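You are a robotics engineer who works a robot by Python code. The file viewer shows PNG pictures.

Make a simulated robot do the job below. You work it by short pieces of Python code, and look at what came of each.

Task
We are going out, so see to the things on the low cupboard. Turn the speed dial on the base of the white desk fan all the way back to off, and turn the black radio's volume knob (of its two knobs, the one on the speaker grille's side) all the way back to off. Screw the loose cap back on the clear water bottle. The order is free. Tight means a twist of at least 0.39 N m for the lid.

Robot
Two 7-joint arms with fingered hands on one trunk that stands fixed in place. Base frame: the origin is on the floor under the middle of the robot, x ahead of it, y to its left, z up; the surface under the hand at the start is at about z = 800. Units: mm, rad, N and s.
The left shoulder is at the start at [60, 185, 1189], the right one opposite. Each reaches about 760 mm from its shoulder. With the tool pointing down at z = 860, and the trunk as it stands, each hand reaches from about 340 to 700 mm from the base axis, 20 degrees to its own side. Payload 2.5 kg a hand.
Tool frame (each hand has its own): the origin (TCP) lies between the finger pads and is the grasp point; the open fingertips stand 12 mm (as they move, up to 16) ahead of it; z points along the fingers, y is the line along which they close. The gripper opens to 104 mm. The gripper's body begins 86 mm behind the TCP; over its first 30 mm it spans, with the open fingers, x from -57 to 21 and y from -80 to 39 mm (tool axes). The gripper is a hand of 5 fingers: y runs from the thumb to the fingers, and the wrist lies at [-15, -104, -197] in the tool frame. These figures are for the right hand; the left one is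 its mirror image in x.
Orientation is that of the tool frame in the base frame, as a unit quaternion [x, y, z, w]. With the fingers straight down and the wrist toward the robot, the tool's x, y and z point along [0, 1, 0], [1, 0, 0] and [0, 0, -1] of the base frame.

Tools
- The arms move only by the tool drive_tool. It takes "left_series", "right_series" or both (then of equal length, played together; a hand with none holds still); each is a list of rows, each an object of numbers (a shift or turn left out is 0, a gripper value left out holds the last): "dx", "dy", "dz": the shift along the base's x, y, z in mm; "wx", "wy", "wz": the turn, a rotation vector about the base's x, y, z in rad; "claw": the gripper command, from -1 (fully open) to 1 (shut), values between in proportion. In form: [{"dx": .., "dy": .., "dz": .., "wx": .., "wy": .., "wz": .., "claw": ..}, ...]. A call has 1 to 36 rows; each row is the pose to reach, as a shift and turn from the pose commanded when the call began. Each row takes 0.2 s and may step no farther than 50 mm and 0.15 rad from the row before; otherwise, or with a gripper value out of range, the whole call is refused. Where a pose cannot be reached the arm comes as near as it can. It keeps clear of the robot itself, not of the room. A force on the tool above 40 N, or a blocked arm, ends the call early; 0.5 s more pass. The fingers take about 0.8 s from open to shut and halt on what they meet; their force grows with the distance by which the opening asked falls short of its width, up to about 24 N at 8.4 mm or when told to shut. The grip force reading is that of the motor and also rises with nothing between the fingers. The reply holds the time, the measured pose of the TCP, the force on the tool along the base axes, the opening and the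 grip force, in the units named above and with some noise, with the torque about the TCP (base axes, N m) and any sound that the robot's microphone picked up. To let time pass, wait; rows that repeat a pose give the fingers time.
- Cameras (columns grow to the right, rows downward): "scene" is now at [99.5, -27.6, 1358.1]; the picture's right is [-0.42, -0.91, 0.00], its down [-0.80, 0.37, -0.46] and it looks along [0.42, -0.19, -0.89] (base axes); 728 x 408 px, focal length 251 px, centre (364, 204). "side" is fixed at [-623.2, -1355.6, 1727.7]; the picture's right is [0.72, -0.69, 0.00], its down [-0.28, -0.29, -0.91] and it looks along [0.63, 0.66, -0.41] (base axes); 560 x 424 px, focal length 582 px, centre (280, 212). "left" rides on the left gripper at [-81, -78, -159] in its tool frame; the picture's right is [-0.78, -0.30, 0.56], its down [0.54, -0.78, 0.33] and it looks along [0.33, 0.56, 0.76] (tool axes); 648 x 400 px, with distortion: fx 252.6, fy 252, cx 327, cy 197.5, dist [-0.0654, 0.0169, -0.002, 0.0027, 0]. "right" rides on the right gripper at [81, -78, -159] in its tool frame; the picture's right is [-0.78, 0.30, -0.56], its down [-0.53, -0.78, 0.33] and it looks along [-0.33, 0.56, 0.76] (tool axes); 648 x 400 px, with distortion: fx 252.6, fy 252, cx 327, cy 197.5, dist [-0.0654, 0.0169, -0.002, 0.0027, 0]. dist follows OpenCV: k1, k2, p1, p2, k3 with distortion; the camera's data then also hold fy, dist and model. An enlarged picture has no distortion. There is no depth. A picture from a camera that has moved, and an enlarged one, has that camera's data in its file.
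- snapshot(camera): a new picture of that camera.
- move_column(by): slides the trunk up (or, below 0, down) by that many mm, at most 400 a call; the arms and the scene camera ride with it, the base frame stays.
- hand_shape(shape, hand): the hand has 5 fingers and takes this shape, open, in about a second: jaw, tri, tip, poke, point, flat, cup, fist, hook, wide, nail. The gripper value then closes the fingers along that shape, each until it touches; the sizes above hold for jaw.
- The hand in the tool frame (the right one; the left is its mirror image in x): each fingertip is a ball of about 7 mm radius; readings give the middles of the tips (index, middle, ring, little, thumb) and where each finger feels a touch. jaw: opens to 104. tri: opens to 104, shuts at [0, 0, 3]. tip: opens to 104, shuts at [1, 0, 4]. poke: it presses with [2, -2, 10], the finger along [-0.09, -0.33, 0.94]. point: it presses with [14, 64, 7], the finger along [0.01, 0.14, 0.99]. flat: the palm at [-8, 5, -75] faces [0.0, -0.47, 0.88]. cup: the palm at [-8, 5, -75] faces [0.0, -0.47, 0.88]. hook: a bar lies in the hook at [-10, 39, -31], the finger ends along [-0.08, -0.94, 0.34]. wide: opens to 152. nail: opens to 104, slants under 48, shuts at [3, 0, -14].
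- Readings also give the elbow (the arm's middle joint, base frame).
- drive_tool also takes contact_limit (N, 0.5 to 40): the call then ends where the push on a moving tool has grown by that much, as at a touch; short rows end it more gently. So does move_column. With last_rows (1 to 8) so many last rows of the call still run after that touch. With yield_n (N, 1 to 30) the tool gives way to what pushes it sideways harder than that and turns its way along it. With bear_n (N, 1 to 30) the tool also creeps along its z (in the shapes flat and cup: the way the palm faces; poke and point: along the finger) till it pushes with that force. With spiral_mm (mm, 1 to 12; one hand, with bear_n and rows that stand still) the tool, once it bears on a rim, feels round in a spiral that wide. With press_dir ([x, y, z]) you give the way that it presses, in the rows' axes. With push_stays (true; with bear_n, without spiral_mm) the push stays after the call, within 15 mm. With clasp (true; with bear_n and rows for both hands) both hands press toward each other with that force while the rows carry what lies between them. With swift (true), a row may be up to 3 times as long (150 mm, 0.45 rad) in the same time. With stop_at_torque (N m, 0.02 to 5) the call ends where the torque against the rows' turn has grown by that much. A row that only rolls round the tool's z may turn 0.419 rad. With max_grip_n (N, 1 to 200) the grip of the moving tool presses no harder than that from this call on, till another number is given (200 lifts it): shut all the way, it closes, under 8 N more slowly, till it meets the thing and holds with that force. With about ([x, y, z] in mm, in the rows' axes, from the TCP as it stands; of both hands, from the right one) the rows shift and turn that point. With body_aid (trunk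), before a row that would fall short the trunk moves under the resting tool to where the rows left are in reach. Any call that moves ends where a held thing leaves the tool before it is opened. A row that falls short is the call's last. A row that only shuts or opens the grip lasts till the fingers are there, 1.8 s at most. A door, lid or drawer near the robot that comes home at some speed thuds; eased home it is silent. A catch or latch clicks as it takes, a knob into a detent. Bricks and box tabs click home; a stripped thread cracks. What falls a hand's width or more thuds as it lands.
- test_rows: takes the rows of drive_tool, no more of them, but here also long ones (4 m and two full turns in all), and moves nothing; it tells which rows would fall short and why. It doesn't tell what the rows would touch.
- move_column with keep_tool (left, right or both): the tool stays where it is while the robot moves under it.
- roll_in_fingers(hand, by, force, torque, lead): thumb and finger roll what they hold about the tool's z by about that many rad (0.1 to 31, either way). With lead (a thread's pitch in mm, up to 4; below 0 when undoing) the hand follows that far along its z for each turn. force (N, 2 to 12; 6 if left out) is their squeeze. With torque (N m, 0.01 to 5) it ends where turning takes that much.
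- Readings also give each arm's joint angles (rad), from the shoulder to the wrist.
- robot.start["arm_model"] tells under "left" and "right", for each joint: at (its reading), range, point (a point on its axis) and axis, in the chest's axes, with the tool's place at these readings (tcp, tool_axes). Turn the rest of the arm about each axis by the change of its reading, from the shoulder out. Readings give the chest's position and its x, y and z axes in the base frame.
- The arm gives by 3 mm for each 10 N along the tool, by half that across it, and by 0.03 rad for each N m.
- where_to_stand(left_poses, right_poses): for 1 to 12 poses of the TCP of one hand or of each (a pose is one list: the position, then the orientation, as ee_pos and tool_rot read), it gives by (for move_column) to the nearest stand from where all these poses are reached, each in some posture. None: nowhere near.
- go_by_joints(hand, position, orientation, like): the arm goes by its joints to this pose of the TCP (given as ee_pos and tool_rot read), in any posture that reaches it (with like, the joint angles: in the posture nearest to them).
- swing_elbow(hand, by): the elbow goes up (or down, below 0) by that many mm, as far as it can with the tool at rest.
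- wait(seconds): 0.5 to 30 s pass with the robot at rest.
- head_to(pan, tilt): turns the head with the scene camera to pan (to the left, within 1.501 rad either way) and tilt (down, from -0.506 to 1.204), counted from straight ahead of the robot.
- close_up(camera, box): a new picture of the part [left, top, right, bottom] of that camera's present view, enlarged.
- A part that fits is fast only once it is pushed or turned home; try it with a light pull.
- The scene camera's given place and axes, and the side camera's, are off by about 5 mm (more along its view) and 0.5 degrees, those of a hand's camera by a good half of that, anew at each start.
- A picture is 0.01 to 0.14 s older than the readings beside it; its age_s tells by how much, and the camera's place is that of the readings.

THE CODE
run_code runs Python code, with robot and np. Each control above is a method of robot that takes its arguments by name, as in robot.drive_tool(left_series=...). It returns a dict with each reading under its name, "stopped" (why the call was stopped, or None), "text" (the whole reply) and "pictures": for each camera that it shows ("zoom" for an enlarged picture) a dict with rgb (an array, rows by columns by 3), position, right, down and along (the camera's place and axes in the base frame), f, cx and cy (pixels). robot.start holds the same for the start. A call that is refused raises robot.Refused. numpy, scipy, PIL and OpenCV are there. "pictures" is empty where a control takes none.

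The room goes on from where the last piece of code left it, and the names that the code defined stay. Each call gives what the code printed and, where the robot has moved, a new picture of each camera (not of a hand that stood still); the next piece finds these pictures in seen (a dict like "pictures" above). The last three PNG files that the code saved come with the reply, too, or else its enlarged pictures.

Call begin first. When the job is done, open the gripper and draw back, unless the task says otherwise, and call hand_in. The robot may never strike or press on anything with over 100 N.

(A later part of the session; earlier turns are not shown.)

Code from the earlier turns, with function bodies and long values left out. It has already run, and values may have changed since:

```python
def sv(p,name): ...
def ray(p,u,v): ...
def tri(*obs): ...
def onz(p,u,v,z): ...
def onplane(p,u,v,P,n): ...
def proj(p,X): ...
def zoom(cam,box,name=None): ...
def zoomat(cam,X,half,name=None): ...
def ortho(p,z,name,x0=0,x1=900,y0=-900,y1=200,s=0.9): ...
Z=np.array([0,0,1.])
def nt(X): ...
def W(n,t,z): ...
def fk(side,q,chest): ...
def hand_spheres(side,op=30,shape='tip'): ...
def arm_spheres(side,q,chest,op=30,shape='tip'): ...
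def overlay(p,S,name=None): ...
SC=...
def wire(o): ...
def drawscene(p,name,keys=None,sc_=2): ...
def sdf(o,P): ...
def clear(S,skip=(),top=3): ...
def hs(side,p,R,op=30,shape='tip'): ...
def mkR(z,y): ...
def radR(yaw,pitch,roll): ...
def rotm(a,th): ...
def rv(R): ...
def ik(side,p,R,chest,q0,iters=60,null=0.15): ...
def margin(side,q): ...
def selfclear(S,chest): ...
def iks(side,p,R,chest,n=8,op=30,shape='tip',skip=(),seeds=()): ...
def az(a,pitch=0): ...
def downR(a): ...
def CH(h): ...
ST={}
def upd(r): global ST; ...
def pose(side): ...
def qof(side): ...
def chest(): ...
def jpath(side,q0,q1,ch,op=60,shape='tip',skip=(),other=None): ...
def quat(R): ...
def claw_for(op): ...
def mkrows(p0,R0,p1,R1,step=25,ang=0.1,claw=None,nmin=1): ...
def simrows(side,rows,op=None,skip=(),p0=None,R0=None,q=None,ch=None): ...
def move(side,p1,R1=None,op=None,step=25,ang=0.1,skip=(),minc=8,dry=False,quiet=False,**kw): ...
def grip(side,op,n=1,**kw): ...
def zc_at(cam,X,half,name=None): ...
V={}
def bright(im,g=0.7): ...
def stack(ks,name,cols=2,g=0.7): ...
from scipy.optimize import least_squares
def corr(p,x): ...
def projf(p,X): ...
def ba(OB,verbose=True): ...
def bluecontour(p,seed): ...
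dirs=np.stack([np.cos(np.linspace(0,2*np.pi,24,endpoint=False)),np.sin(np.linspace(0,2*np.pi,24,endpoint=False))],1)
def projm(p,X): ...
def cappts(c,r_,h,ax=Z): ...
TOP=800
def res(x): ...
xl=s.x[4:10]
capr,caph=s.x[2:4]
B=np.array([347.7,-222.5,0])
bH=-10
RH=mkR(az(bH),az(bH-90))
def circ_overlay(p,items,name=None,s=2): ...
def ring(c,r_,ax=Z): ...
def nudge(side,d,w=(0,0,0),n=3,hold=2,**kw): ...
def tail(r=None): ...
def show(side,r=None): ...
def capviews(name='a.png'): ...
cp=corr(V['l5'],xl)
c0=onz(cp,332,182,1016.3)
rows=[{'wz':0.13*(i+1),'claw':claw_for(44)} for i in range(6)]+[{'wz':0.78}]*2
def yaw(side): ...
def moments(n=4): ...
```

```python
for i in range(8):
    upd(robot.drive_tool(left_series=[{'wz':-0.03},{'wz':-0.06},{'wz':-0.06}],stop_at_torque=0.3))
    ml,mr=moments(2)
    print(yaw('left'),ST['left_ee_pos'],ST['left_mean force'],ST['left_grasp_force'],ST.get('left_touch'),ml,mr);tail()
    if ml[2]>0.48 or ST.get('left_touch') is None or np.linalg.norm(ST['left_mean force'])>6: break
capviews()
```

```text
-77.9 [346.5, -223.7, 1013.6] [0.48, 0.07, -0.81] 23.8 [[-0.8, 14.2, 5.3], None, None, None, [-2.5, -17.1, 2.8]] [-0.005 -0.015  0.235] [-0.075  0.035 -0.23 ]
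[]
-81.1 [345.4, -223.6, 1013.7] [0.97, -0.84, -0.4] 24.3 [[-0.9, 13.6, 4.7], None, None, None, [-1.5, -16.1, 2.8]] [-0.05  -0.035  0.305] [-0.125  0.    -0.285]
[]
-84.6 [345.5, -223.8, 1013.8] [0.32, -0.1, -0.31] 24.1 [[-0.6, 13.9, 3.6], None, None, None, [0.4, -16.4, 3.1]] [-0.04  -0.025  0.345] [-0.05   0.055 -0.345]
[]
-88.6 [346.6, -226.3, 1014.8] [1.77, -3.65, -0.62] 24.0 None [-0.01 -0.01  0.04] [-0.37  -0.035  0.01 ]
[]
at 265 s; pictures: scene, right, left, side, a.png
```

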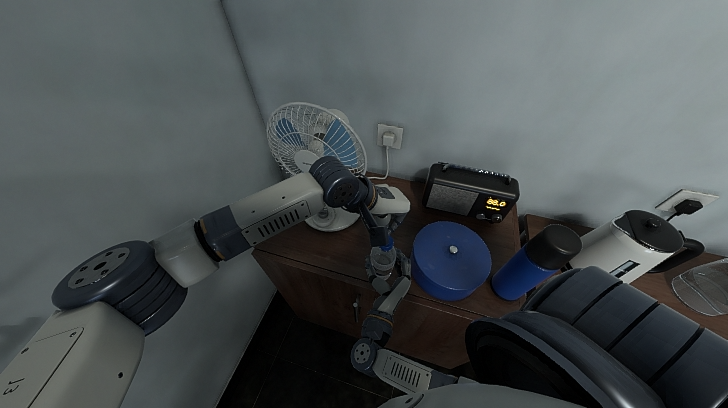

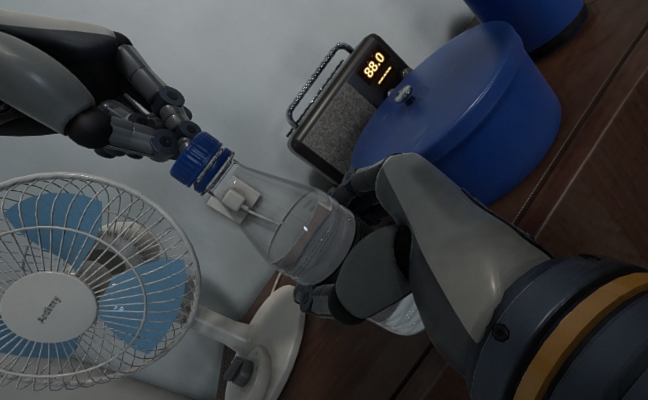

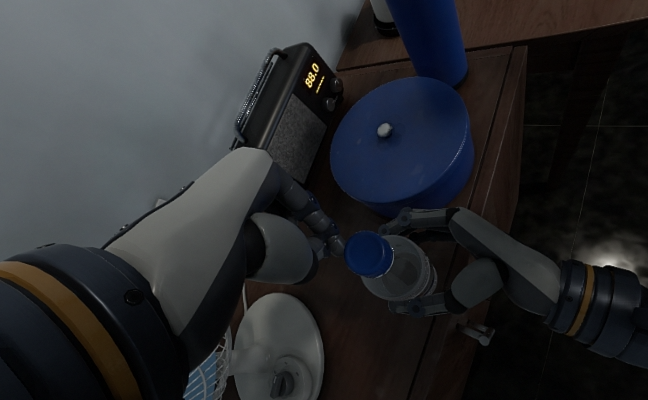

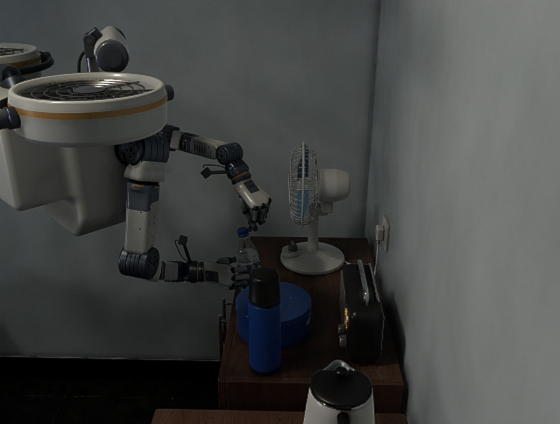

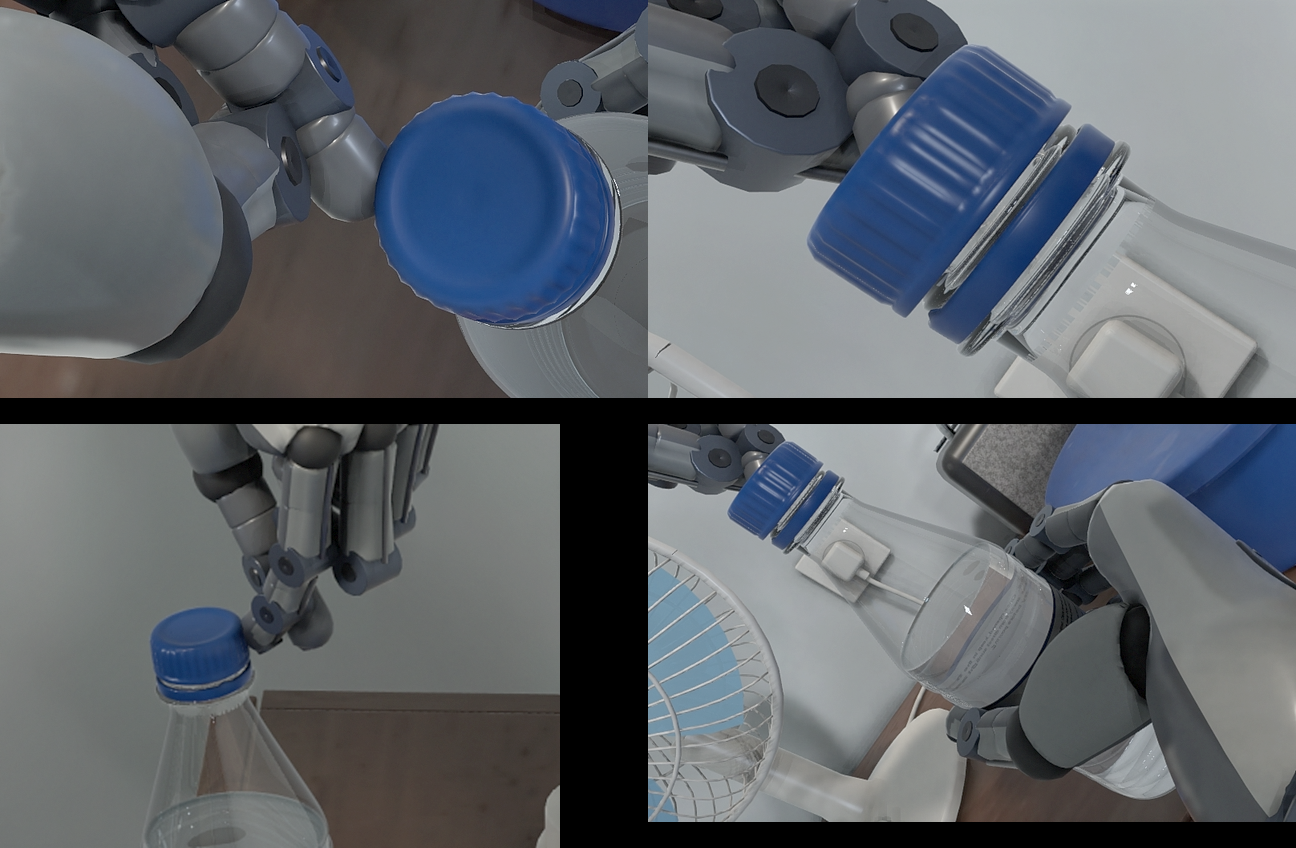

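```python
show('left');show('right')
nudge('left',[10,0,4],n=4,hold=1)
nudge('left',[12,5,45],n=4,hold=1);show('right')
V['s4']=zc_at('side',B+Z*920,55);V['r6']=zc_at('right',B+Z*915,135);V['l6']=zc_at('left',B+Z*930,70);V['h6']=zc_at('scene',B+Z*900,45)
stack(['s4','r6','l6','h6'],'a.png')
```

```text
left t 264.0 pos [ 346.6 -226.3 1014.8] ntz [ 405.1   85.1 1014.8] z [ 0.008 -0.008 -1.   ] y [ 0.024 -1.     0.008] 
  F [1.77, -3.65, -0.62] M [0.01, -0.05, 0.07] w 0.0 gf 24.0 q [1.239, -0.106, -1.52, 1.374, 1.285, -0.937, -0.098] h 109.9 touch None
right t 264.0 pos [ 346.3 -221.   907.9] ntz [401.1  88.6 907.9] z [ 0.986 -0.168  0.009] y [-0.168 -0.985  0.026] 
  F [-2.22, 2.44, -0.7] M [-0.44, 0.01, 0.01] w 47.7 gf 19.6 q [-0.302, 0.126, -0.567, 1.361, 1.41, 1.457, 0.522] h 109.9 touch [[7.5, 24.0, 2.8], [-12.3, 25.3, 3.1], [-26.9, 25.2, -0.4], [-42.8, 25.8, -10.0], [-0.8, -34.2, -5.4]]
left t 268.0 pos [ 356.5 -225.5 1019.7] ntz [ 411.5   92.6 1019.7] z [ 0.006 -0.006 -1.   ] y [ 0.024 -1.     0.006] 
  F [-1.1, -0.4, 0.1] M [0.01, 0.0, 0.0] w 0.7 gf 24.2 q [1.25, -0.11, -1.503, 1.34, 1.314, -0.949, -0.138] h 109.9 touch None
left t 270.1 pos [ 369.3 -219.6 1062.8] ntz [ 416.4  105.9 1062.8] z [ 0.006 -0.006 -1.   ] y [ 0.024 -1.     0.006] 
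  F [0.4, -0.6, 0.1] M [-0.01, 0.0, 0.01] w 0.7 gf 24.6 q [1.363, -0.094, -1.478, 1.34, 1.431, -0.986, -0.155] h 112.2 touch None
right t 270.1 pos [ 349.1 -222.2  908.3] ntz [404.   89.7 908.3] z [ 0.985 -0.17   0.005] y [-0.171 -0.985  0.012] 
  F [0.2, 1.0, -1.8] M [0.08, -0.04, 0.02] w 47.7 gf 20.5 q [-0.298, 0.124, -0.564, 1.356, 1.421, 1.45, 0.532] h 112.2 touch [[4.8, 24.5, 3.5], [-11.4, 24.2, 2.9], [-27.0, 25.4, -1.2], [-42.2, 24.8, -10.1], [0.5, -32.9, -5.8]]
at 271 s; pictures: scene, left, side, a.png
```

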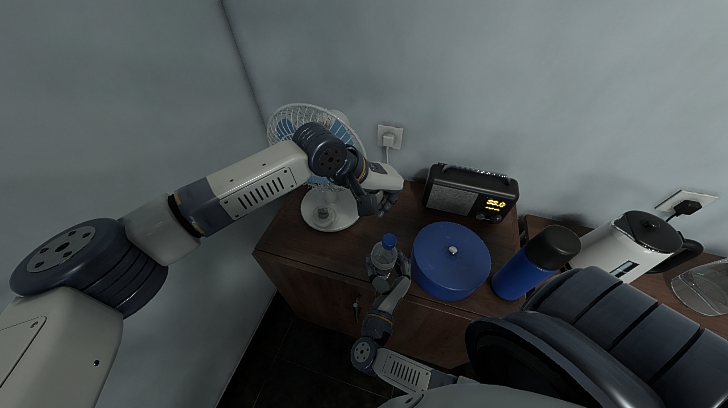

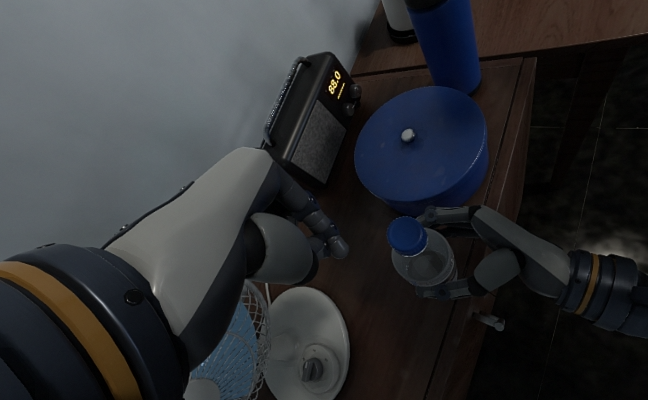

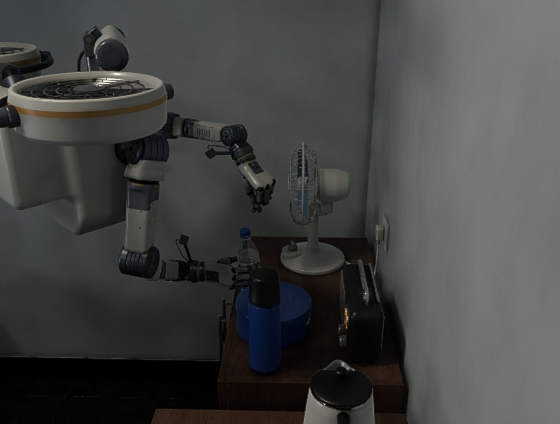

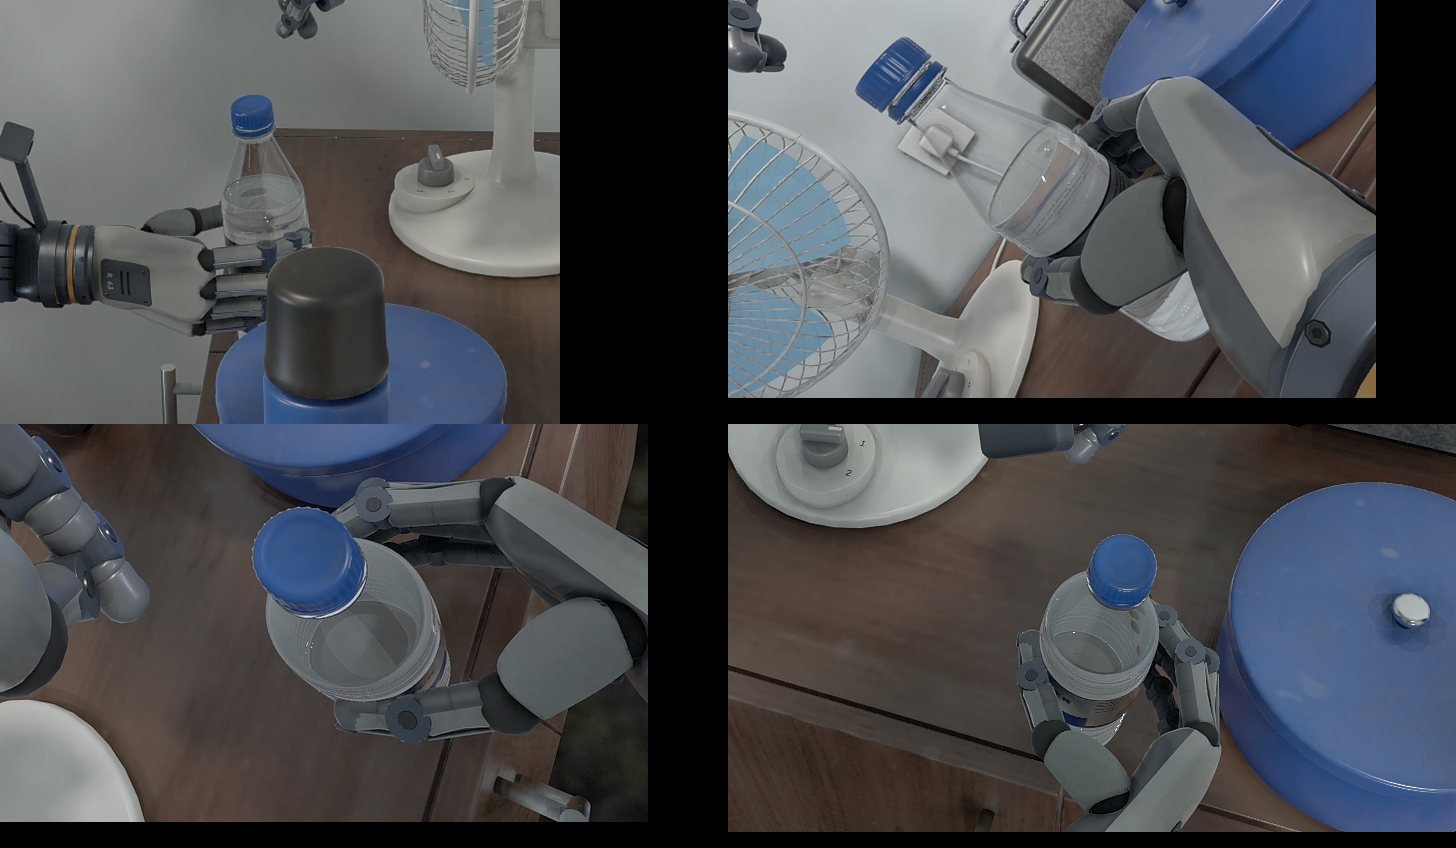

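```python
ct=tri((V['s4'],251,102),(V['h6'],396,134),(corr(V['l6'],xl),300,131),(V['r6'],150,65));print(ct)
ct2=tri((V['h6'],396,134),(corr(V['l6'],xl),300,131),(V['r6'],150,65));print(ct2)
# water/shoulder ring centre
sh=tri((V['s4'],263,192),(V['r6'],322,187));print(sh)
p,R=pose('right');g=p+R@np.array([0,-3.5,-2]);print(g)
ax=(ct2[0]-g)/np.linalg.norm(ct2[0]-g);print(ax,np.degrees(np.arccos(ax[2])))
top=ct2[0];items=[ring(top,15.6,ax),ring(top-12.5*ax,15.6,ax)]+[ring(top-d*ax,31,ax) for d in (85,130,205,216)]
ims=[circ_overlay(p_,items,s=1) for p_ in (V['s4'],V['r6'],corr(V['l6'],xl),V['h6'])]
stack(ims,'a.png',g=1)
```

```text
(array([ 326.6, -216.7, 1017.2]), [0.5, 2.3, 0.7, 2.0])
(array([ 326.4, -216.5, 1017.2]), [2.2, 0.9, 2.0])
(array([ 337.4, -212.9,  931.2]), [5.9, 5.9])
[ 347.72610224 -218.41060474  908.24625532]
[-0.19206181  0.01720681  0.98123197] 11.118047241808702
at 271 s; pictures: a.png
```

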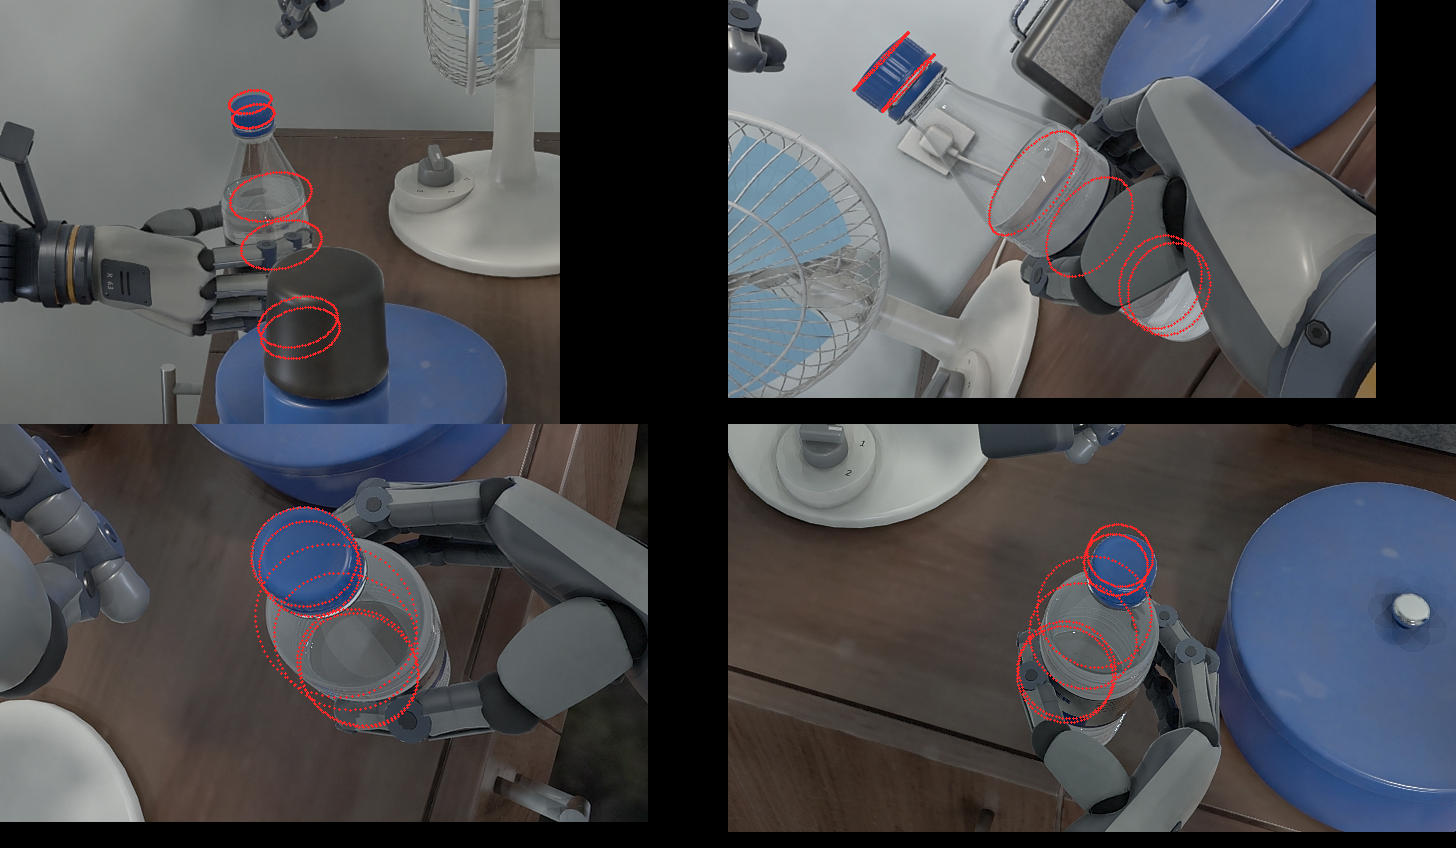

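```python
p,R=pose('right');piv=np.array([328,-220,800.])
rows=[{'wy':0.02*(i+1)} for i in range(5)]+[{'wy':0.10}]*2
upd(robot.drive_tool(right_series=rows,about=(piv-p).tolist(),contact_limit=6));show('right')
def botviews():
    V['s4']=zc_at('side',B+Z*920,55);V['r6']=zc_at('right',B+Z*915,135);V['l6']=zc_at('left',B+Z*930,70);V['h6']=zc_at('scene',B+Z*900,45)
    stack(['s4','r6','l6','h6'],'a.png')
botviews()
```

```text
right t 274.8 pos [ 359.8 -221.2  906. ] ntz [410.8  98.  906. ] z [ 0.981 -0.171 -0.092] y [-0.17  -0.985  0.023] 
  F [1.28, 0.93, 1.93] M [0.17, -0.02, -0.03] w 47.7 gf 19.8 q [-0.309, 0.122, -0.538, 1.435, 1.484, 1.386, 0.386] h 112.2 touch [[5.4, 25.2, 3.3], [-12.4, 25.0, 3.2], [-27.5, 26.9, -0.6], [-43.1, 24.2, -10.6], [-0.5, -33.5, -4.5]]
at 276 s; pictures: scene, right, side, a.png
```

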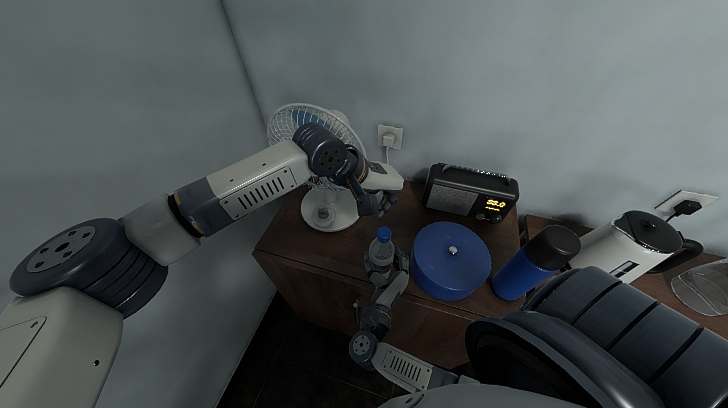

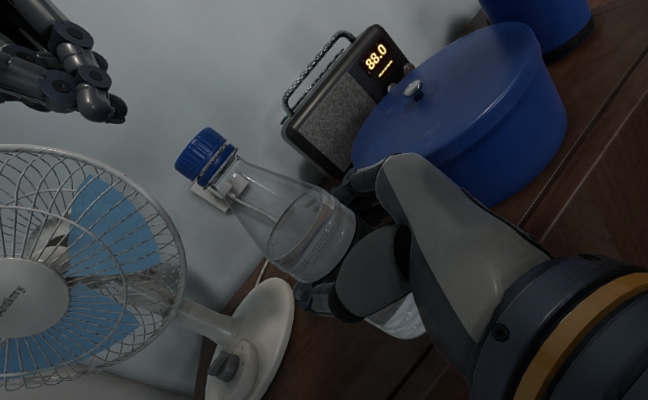

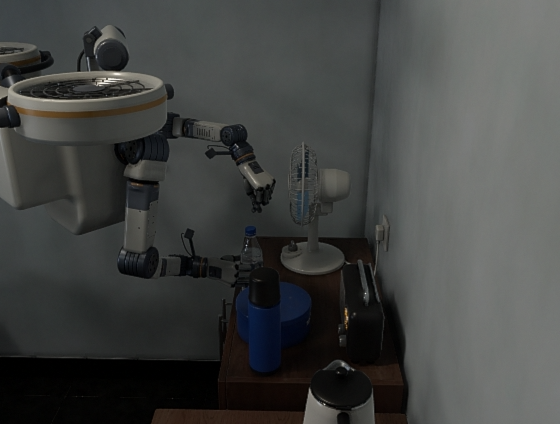

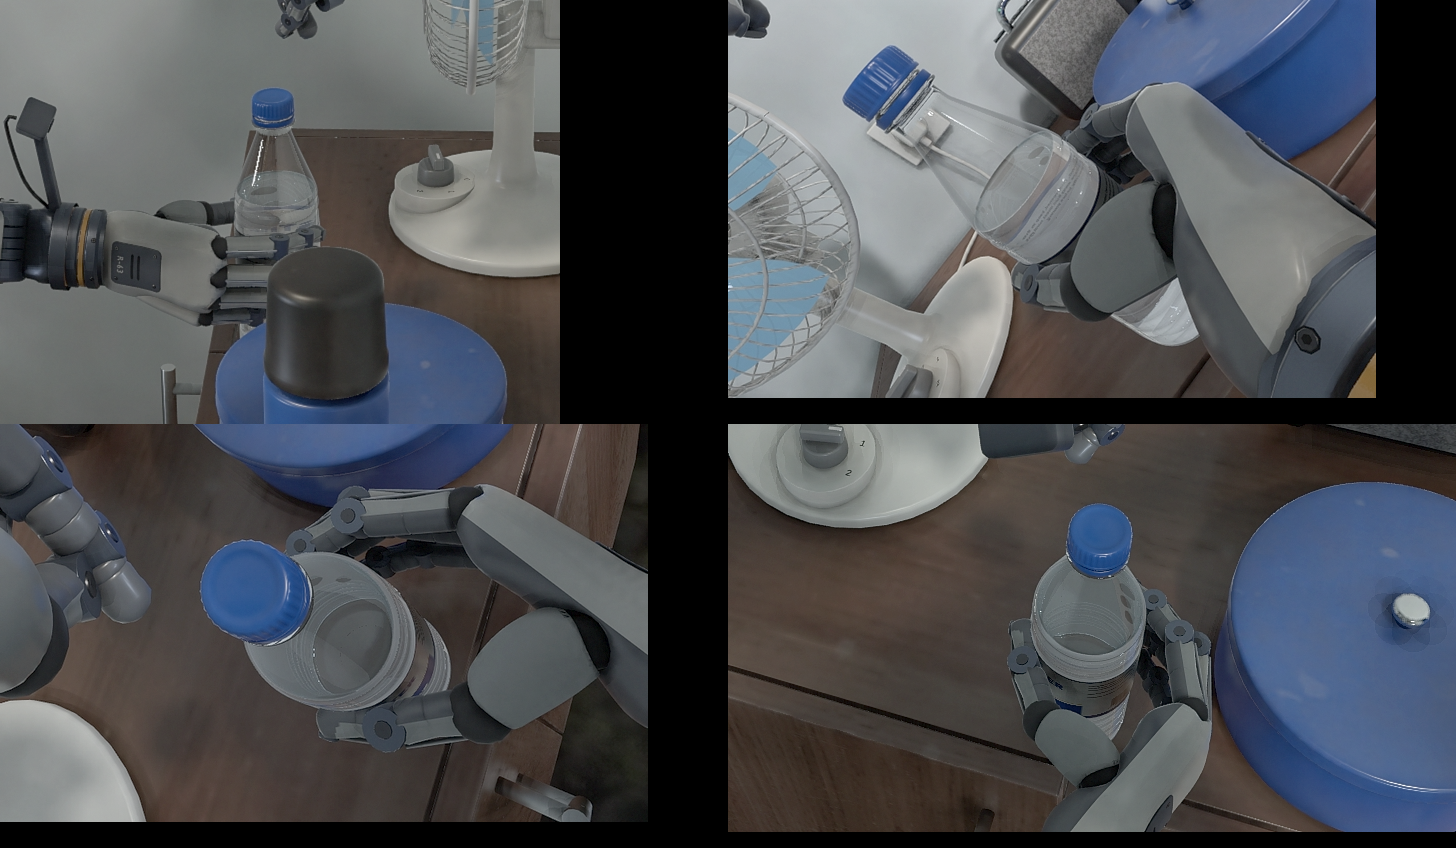

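```python
for f in (8,3):
    upd(robot.drive_tool(right_series=[{'claw':1.0}]*3,max_grip_n=f));show('right')
for op in (62,68,78):
    grip('right',op,n=3);show('right')
upd(robot.wait(seconds=1.5))
botviews()
```

```text
right t 278.7 pos [ 359.9 -221.3  905.8] ntz [411.   98.  905.8] z [ 0.981 -0.171 -0.092] y [-0.17  -0.985  0.023] 
  F [1.01, 1.02, 1.36] M [0.13, 0.01, -0.03] w 49.8 gf 8.5 q [-0.309, 0.122, -0.536, 1.433, 1.484, 1.386, 0.387] h 112.2 touch [[7.0, 24.8, 3.3], [-10.8, 24.2, 3.5], [-26.9, 26.1, -0.8], [-42.8, 25.2, -10.9], [-1.5, -35.0, -5.7]]
right t 279.7 pos [ 359.5 -220.4  905.7] ntz [410.1  98.4 905.7] z [ 0.981 -0.171 -0.093] y [-0.169 -0.985  0.026] 
  F [1.14, -0.27, 1.93] M [0.02, 0.0, -0.04] w 50.5 gf 3.5 q [-0.307, 0.122, -0.538, 1.428, 1.48, 1.388, 0.387] h 112.2 touch [[6.4, 25.8, 3.0], [-10.6, 24.8, 3.1], [-26.9, 26.9, -0.3], [-43.2, 25.0, -10.6], [0.0, -34.7, -5.3]]
right t 281.4 pos [ 359.6 -220.2  905.7] ntz [410.   98.6 905.7] z [ 0.981 -0.171 -0.091] y [-0.169 -0.985  0.029] 
  F [0.45, -0.01, 0.35] M [0.0, 0.02, -0.01] w 65.0 gf 0.0 q [-0.307, 0.122, -0.538, 1.428, 1.48, 1.388, 0.387] h 112.2 touch [None, None, None, None, [-0.7, -33.9, -4.4]]
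right t 282.2 pos [ 359.6 -220.4  905.7] ntz [410.1  98.4 905.7] z [ 0.981 -0.171 -0.091] y [-0.169 -0.985  0.029] 
  F [0.22, 0.61, 0.24] M [0.03, -0.03, 0.0] w 69.2 gf 0.0 q [-0.307, 0.122, -0.538, 1.428, 1.48, 1.388, 0.389] h 112.2 touch None
right t 283.2 pos [ 359.5 -220.4  905.7] ntz [410.1  98.4 905.7] z [ 0.981 -0.171 -0.091] y [-0.169 -0.985  0.029] 
  F [-0.17, -0.01, 0.05] M [0.02, 0.01, -0.04] w 79.5 gf 0.1 q [-0.307, 0.122, -0.538, 1.428, 1.48, 1.388, 0.389] h 112.2 touch None
at 286 s; pictures: scene, right, side, a.png
```

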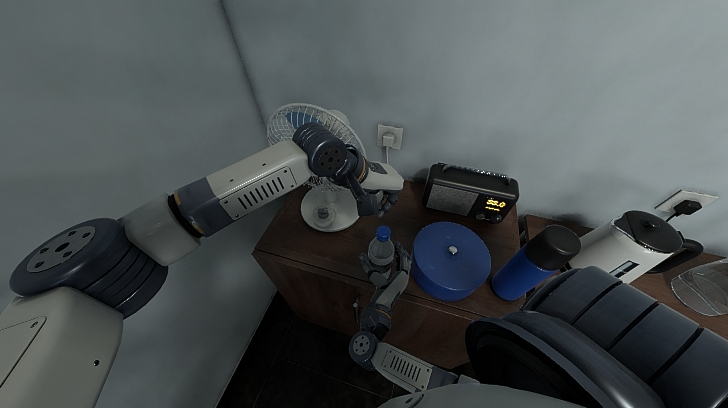

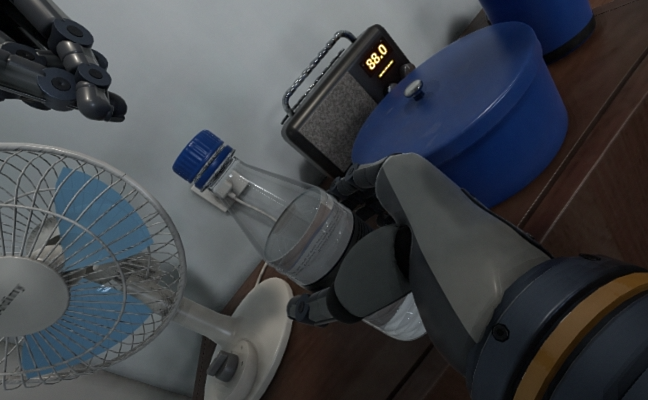

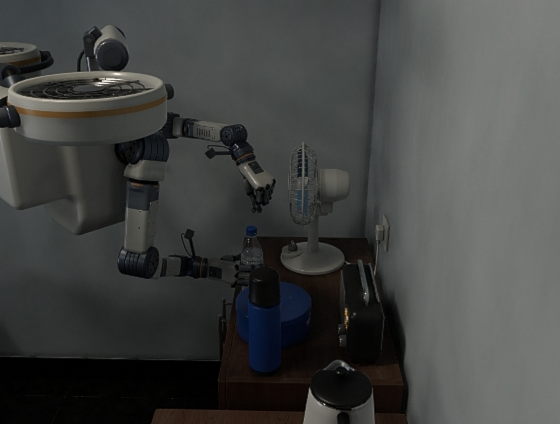

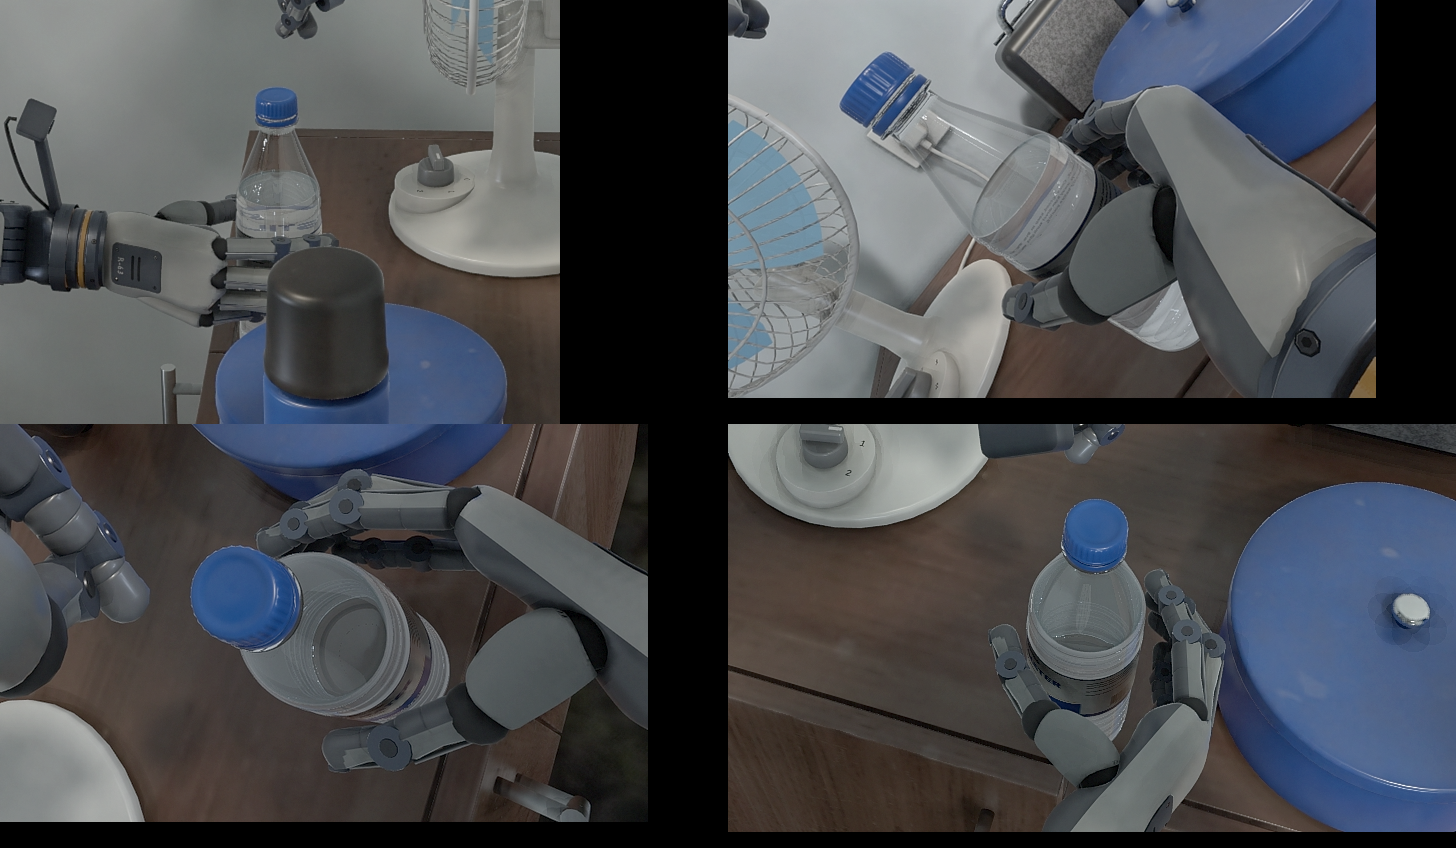

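```python
cN=onz(corr(V['l6'],xl),239,170,1016.3);print(cN,tri((V['s4'],277,96),(V['h6'],368,99),(corr(V['l6'],xl),239,170),(V['r6'],133,81)))
B=np.array([cN[0],cN[1],0]);n_,t_,_=nt(B)
SC['bottle']=('cyl',n_,t_,31,TOP,950);SC['neck']=('cyl',n_,t_,17,950,1017)
p,R=pose('right');print('bottle in tool',(R.T@(B+Z*p[2]-p)).round(1))
tgt=B+Z*908+az(bH)*1+az(bH-90)*3
move('right',tgt,RH,step=2,ang=0.03,skip=('bottle',),contact_limit=2.5)
for op in (70,): grip('right',op,max_grip_n=5)
upd(robot.drive_tool(right_series=[{'claw':1.0}]*2,max_grip_n=5));show('right')
upd(robot.drive_tool(right_series=[{'claw':1.0}]*3,max_grip_n=20));show('right')
move('left',[360,-205,1085],downR(-35),quiet=True)
upd(robot.hand_shape(shape='tri',hand='left'));print(ST['left_fingertips'])
grip('left',44,n=2,max_grip_n=6);show('left');print(ST['left_fingertips'])
botviews()
```

```text
[ 350.1 -215.5 1016.3] (array([ 350.9, -216. , 1014.6]), [1.6, 2.4, 0.4, 3.1])
bottle in tool [ -0.8  -3.2 -10.1]
  sim {'hand': (24.3, 'pot', 3, 0), 'arm': (137.2, 'top', 6, 0), 'other': 135, 'ikerr': np.float64(0.0), 'margin': 0.5, 'q': array([-0.3 ,  0.1 , -0.54,  1.36,  1.4 ,  1.43,  0.52])}
right t 289.0 pos [ 349.  -219.   907.2] ntz [401.6  91.9 907.2] z [ 0.985 -0.175 -0.003] y [-0.175 -0.985  0.   ] 
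  F [-0.4, 0.0, 0.4] M [-0.01, -0.01, -0.01] w 79.5 gf 0.1 q [-0.302, 0.113, -0.557, 1.363, 1.422, 1.442, 0.524] h 112.2 touch None
right t 291.6 pos [ 349.4 -219.3  906.7] ntz [402.1  92.  906.7] z [ 0.985 -0.175 -0.003] y [-0.175 -0.985  0.003] 
  F [0.04, -0.43, 0.21] M [-0.03, 0.05, -0.04] w 58.1 gf 4.8 q [-0.298, 0.113, -0.555, 1.36, 1.422, 1.442, 0.524] h 112.2 touch [[6.6, 28.4, 2.9], [-10.7, 28.1, 2.8], [-27.3, 27.5, 1.0], [-43.2, 25.1, -10.2], [0.0, -34.5, 2.1]]
right t 292.5 pos [ 351.3 -218.8  906.8] ntz [403.1  93.7 906.8] z [ 0.984 -0.176  0.   ] y [-0.176 -0.984  0.004] 
  F [0.36, -1.44, 0.4] M [-0.12, 0.0, 0.05] w 52.3 gf 19.9 q [-0.298, 0.112, -0.555, 1.358, 1.421, 1.442, 0.524] h 112.2 touch [[5.9, 26.8, 3.5], [-10.6, 26.7, 3.1], [-27.6, 28.0, 1.6], [-42.4, 23.3, -11.1], [0.2, -33.8, 1.0]]
[[-8.1, 54.5, 4.1], [8.6, 51.2, 3.8], [24.9, -6.4, -58.0], [36.4, -7.5, -65.1], [0.8, -55.8, 2.7]]
left t 298.0 pos [ 360.2 -205.3 1085. ] ntz [ 399.9  109.5 1085. ] z [ 0.003 -0.001 -1.   ] y [ 0.82  -0.572  0.003] 
  F [-0.11, 0.12, -0.08] M [0.04, 0.0, 0.01] w 44.6 gf 0.0 q [1.463, -0.155, -1.546, 1.653, 0.86, -1.389, 1.234] h 110.4 touch None
[[-9.5, 29.3, 4.0], [9.0, 28.6, 4.5], [24.9, -7.6, -55.0], [37.4, -7.8, -61.2], [-0.1, -30.0, 2.7]]
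at 299 s; pictures: scene, right, left, side, a.png
```

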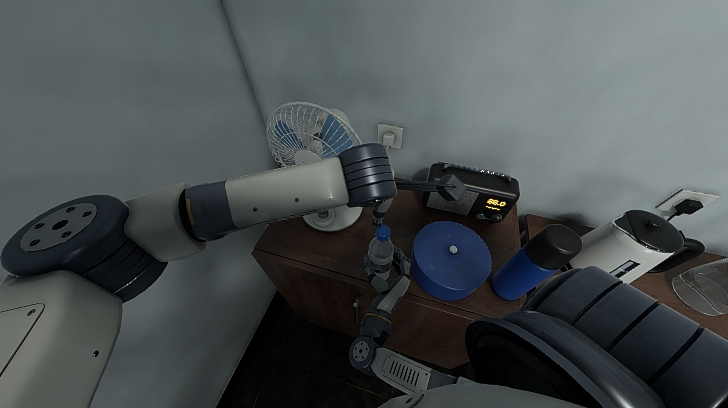

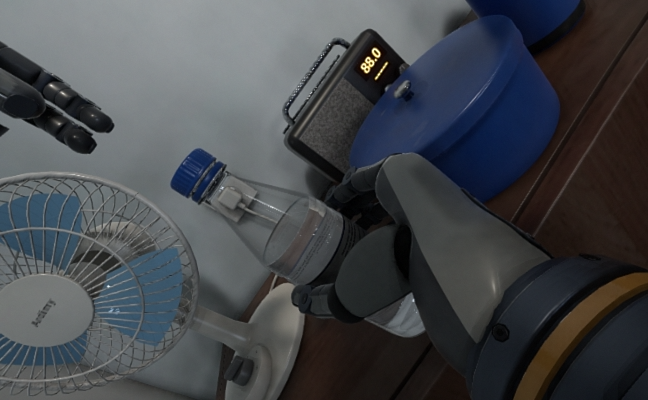

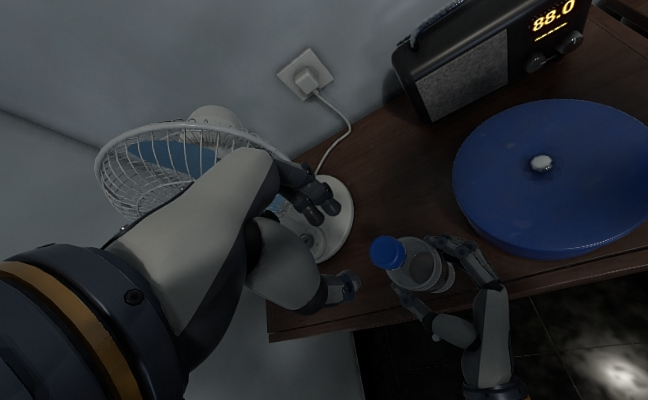

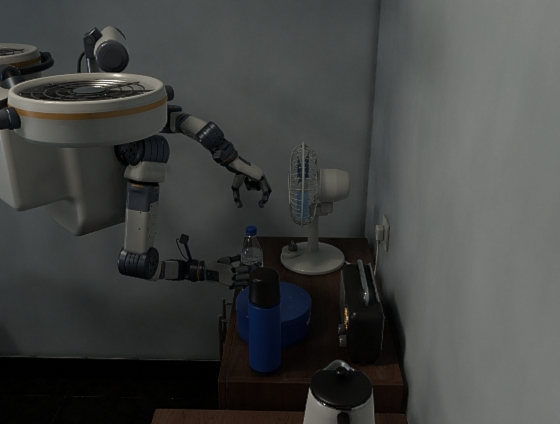

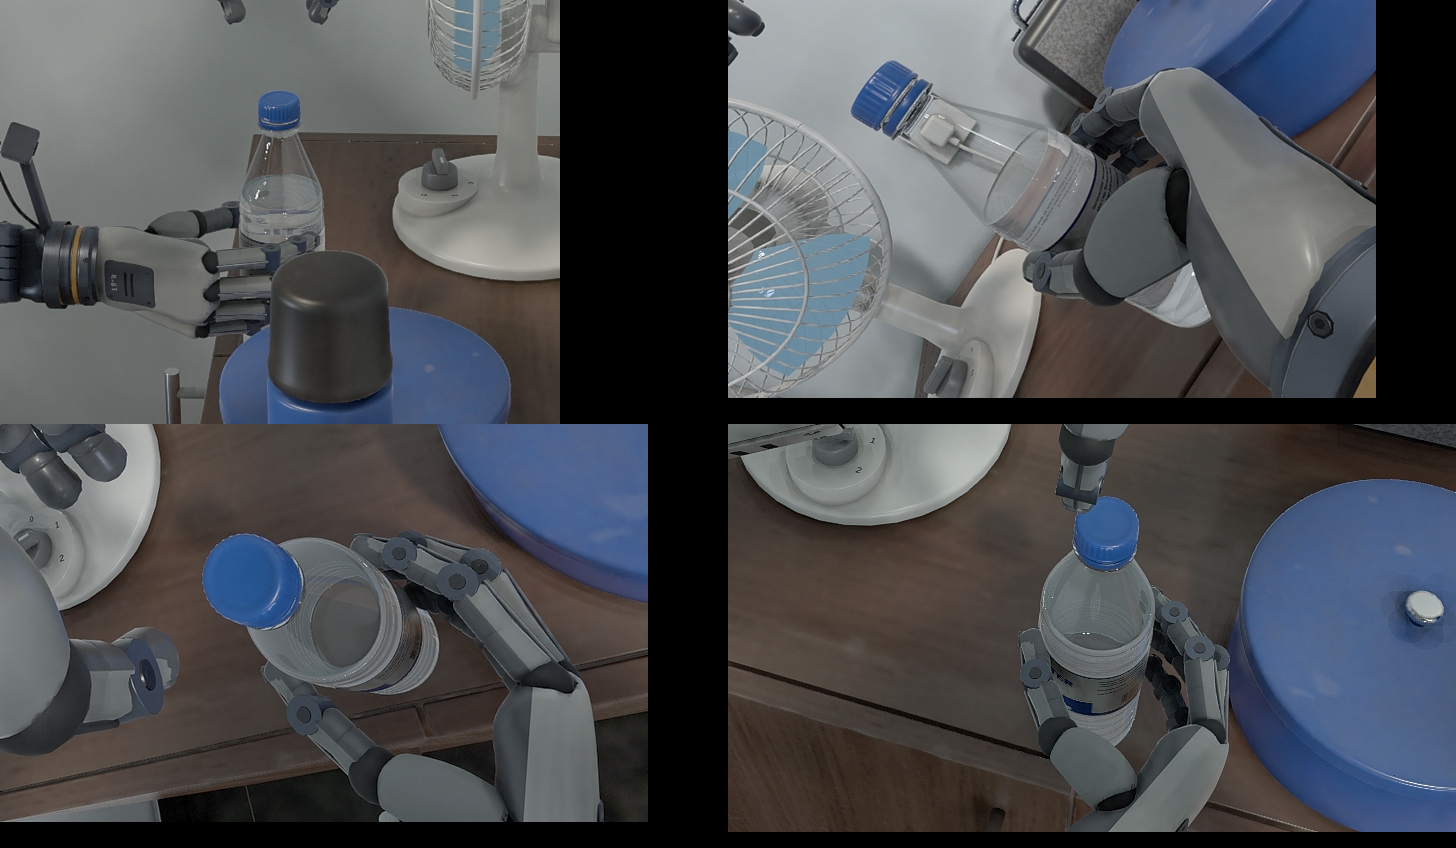

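```python
upd(robot.drive_tool(right_series=[{'claw':1.0}]*2,max_grip_n=4))
grip('right',72,n=2)
nudge('right',az(bH)*5,n=3,hold=2,contact_limit=2.5)
upd(robot.drive_tool(right_series=[{'claw':1.0}]*2,max_grip_n=5));show('right')
upd(robot.drive_tool(right_series=[{'claw':1.0}]*3,max_grip_n=20));show('right');print(ST['right_fingertips'])
move('left',B+Z*1045,downR(-32),step=10,skip=('neck',))
V['l5']=zc_at('left',B+Z*1012,40)
cc=bluecontour(V['l5'],(324,200))
def fitcap(p,cc,ztop=1016.3):
    cp=corr(p,xl);sel=[i for i in range(24) if dirs[i,0]<0.1]
    f=lambda x:((projm(cp,cappts(np.array([x[0],x[1],ztop]),capr,caph))@dirs.T).max(0)-(cc@dirs.T).max(0)-.5)[sel]
    s=least_squares(f,B[:2],loss='soft_l1');return np.r_[s.x,ztop].round(1),np.std(s.fun).round(1)
cN,e=fitcap(V['l5'],cc);print(cN,e)
circ_overlay(corr(V['l5'],xl),[cappts(cN,capr,caph)],'a.png')
```

```text
right t 304.4 pos [ 354.4 -220.4  907.4] ntz [406.4  94.8 907.4] z [ 0.985 -0.175 -0.001] y [-0.175 -0.985  0.003] 
  F [-0.11, 0.23, 0.49] M [0.02, 0.0, 0.0] w 73.0 gf 0.0 q [-0.291, 0.113, -0.55, 1.37, 1.428, 1.431, 0.51] h 110.4 touch None
right t 306.0 pos [ 354.1 -220.7  906.8] ntz [406.4  94.3 906.8] z [ 0.985 -0.175 -0.001] y [-0.175 -0.985  0.003] 
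  F [-0.02, -0.34, 0.35] M [-0.01, 0.01, 0.0] w 58.2 gf 5.0 q [-0.293, 0.115, -0.55, 1.372, 1.428, 1.431, 0.51] h 110.4 touch [[5.7, 26.0, 2.4], None, None, None, [0.3, -35.8, -3.3]]
right t 307.0 pos [ 354.3 -220.3  906.6] ntz [406.3  94.8 906.6] z [ 0.985 -0.175 -0.001] y [-0.175 -0.985  0.003] 
  F [0.82, 0.21, -0.12] M [-0.02, -0.02, -0.02] w 50.6 gf 19.6 q [-0.291, 0.113, -0.55, 1.37, 1.428, 1.431, 0.51] h 110.4 touch [[6.3, 25.5, 3.5], [-10.7, 26.2, 2.0], [-28.0, 26.5, -1.5], None, [0.2, -32.1, -1.4]]
[[6.1, 30.0, 3.8], [-10.3, 30.9, 3.9], [-28.0, 32.0, -0.3], [-41.1, 40.1, -12.5], [-0.4, -37.0, 3.4]]
  sim {'hand': (82.9, 'cage', 3, 0), 'arm': (216.6, 'cage', 6, 4), 'other': 112, 'ikerr': np.float64(0.0), 'margin': 0.19, 'q': array([ 1.4 , -0.21, -1.65,  1.6 ,  0.78, -1.36,  1.34])}
left t 308.6 pos [ 347.9 -216.1 1046.2] ntz [ 398.8   93.2 1046.2] z [ 0.  0. -1.] y [ 0.847 -0.531  0.   ] 
  F [-0.5, -0.7, 0.1] M [-0.01, -0.01, 0.01] w 44.6 gf 0.0 q [1.377, -0.213, -1.625, 1.606, 0.757, -1.382, 1.326] h 110.5 touch None
[ 349.4 -217.1 1016.3] 1.8
at 309 s; pictures: scene, right, left, side, a.png
```

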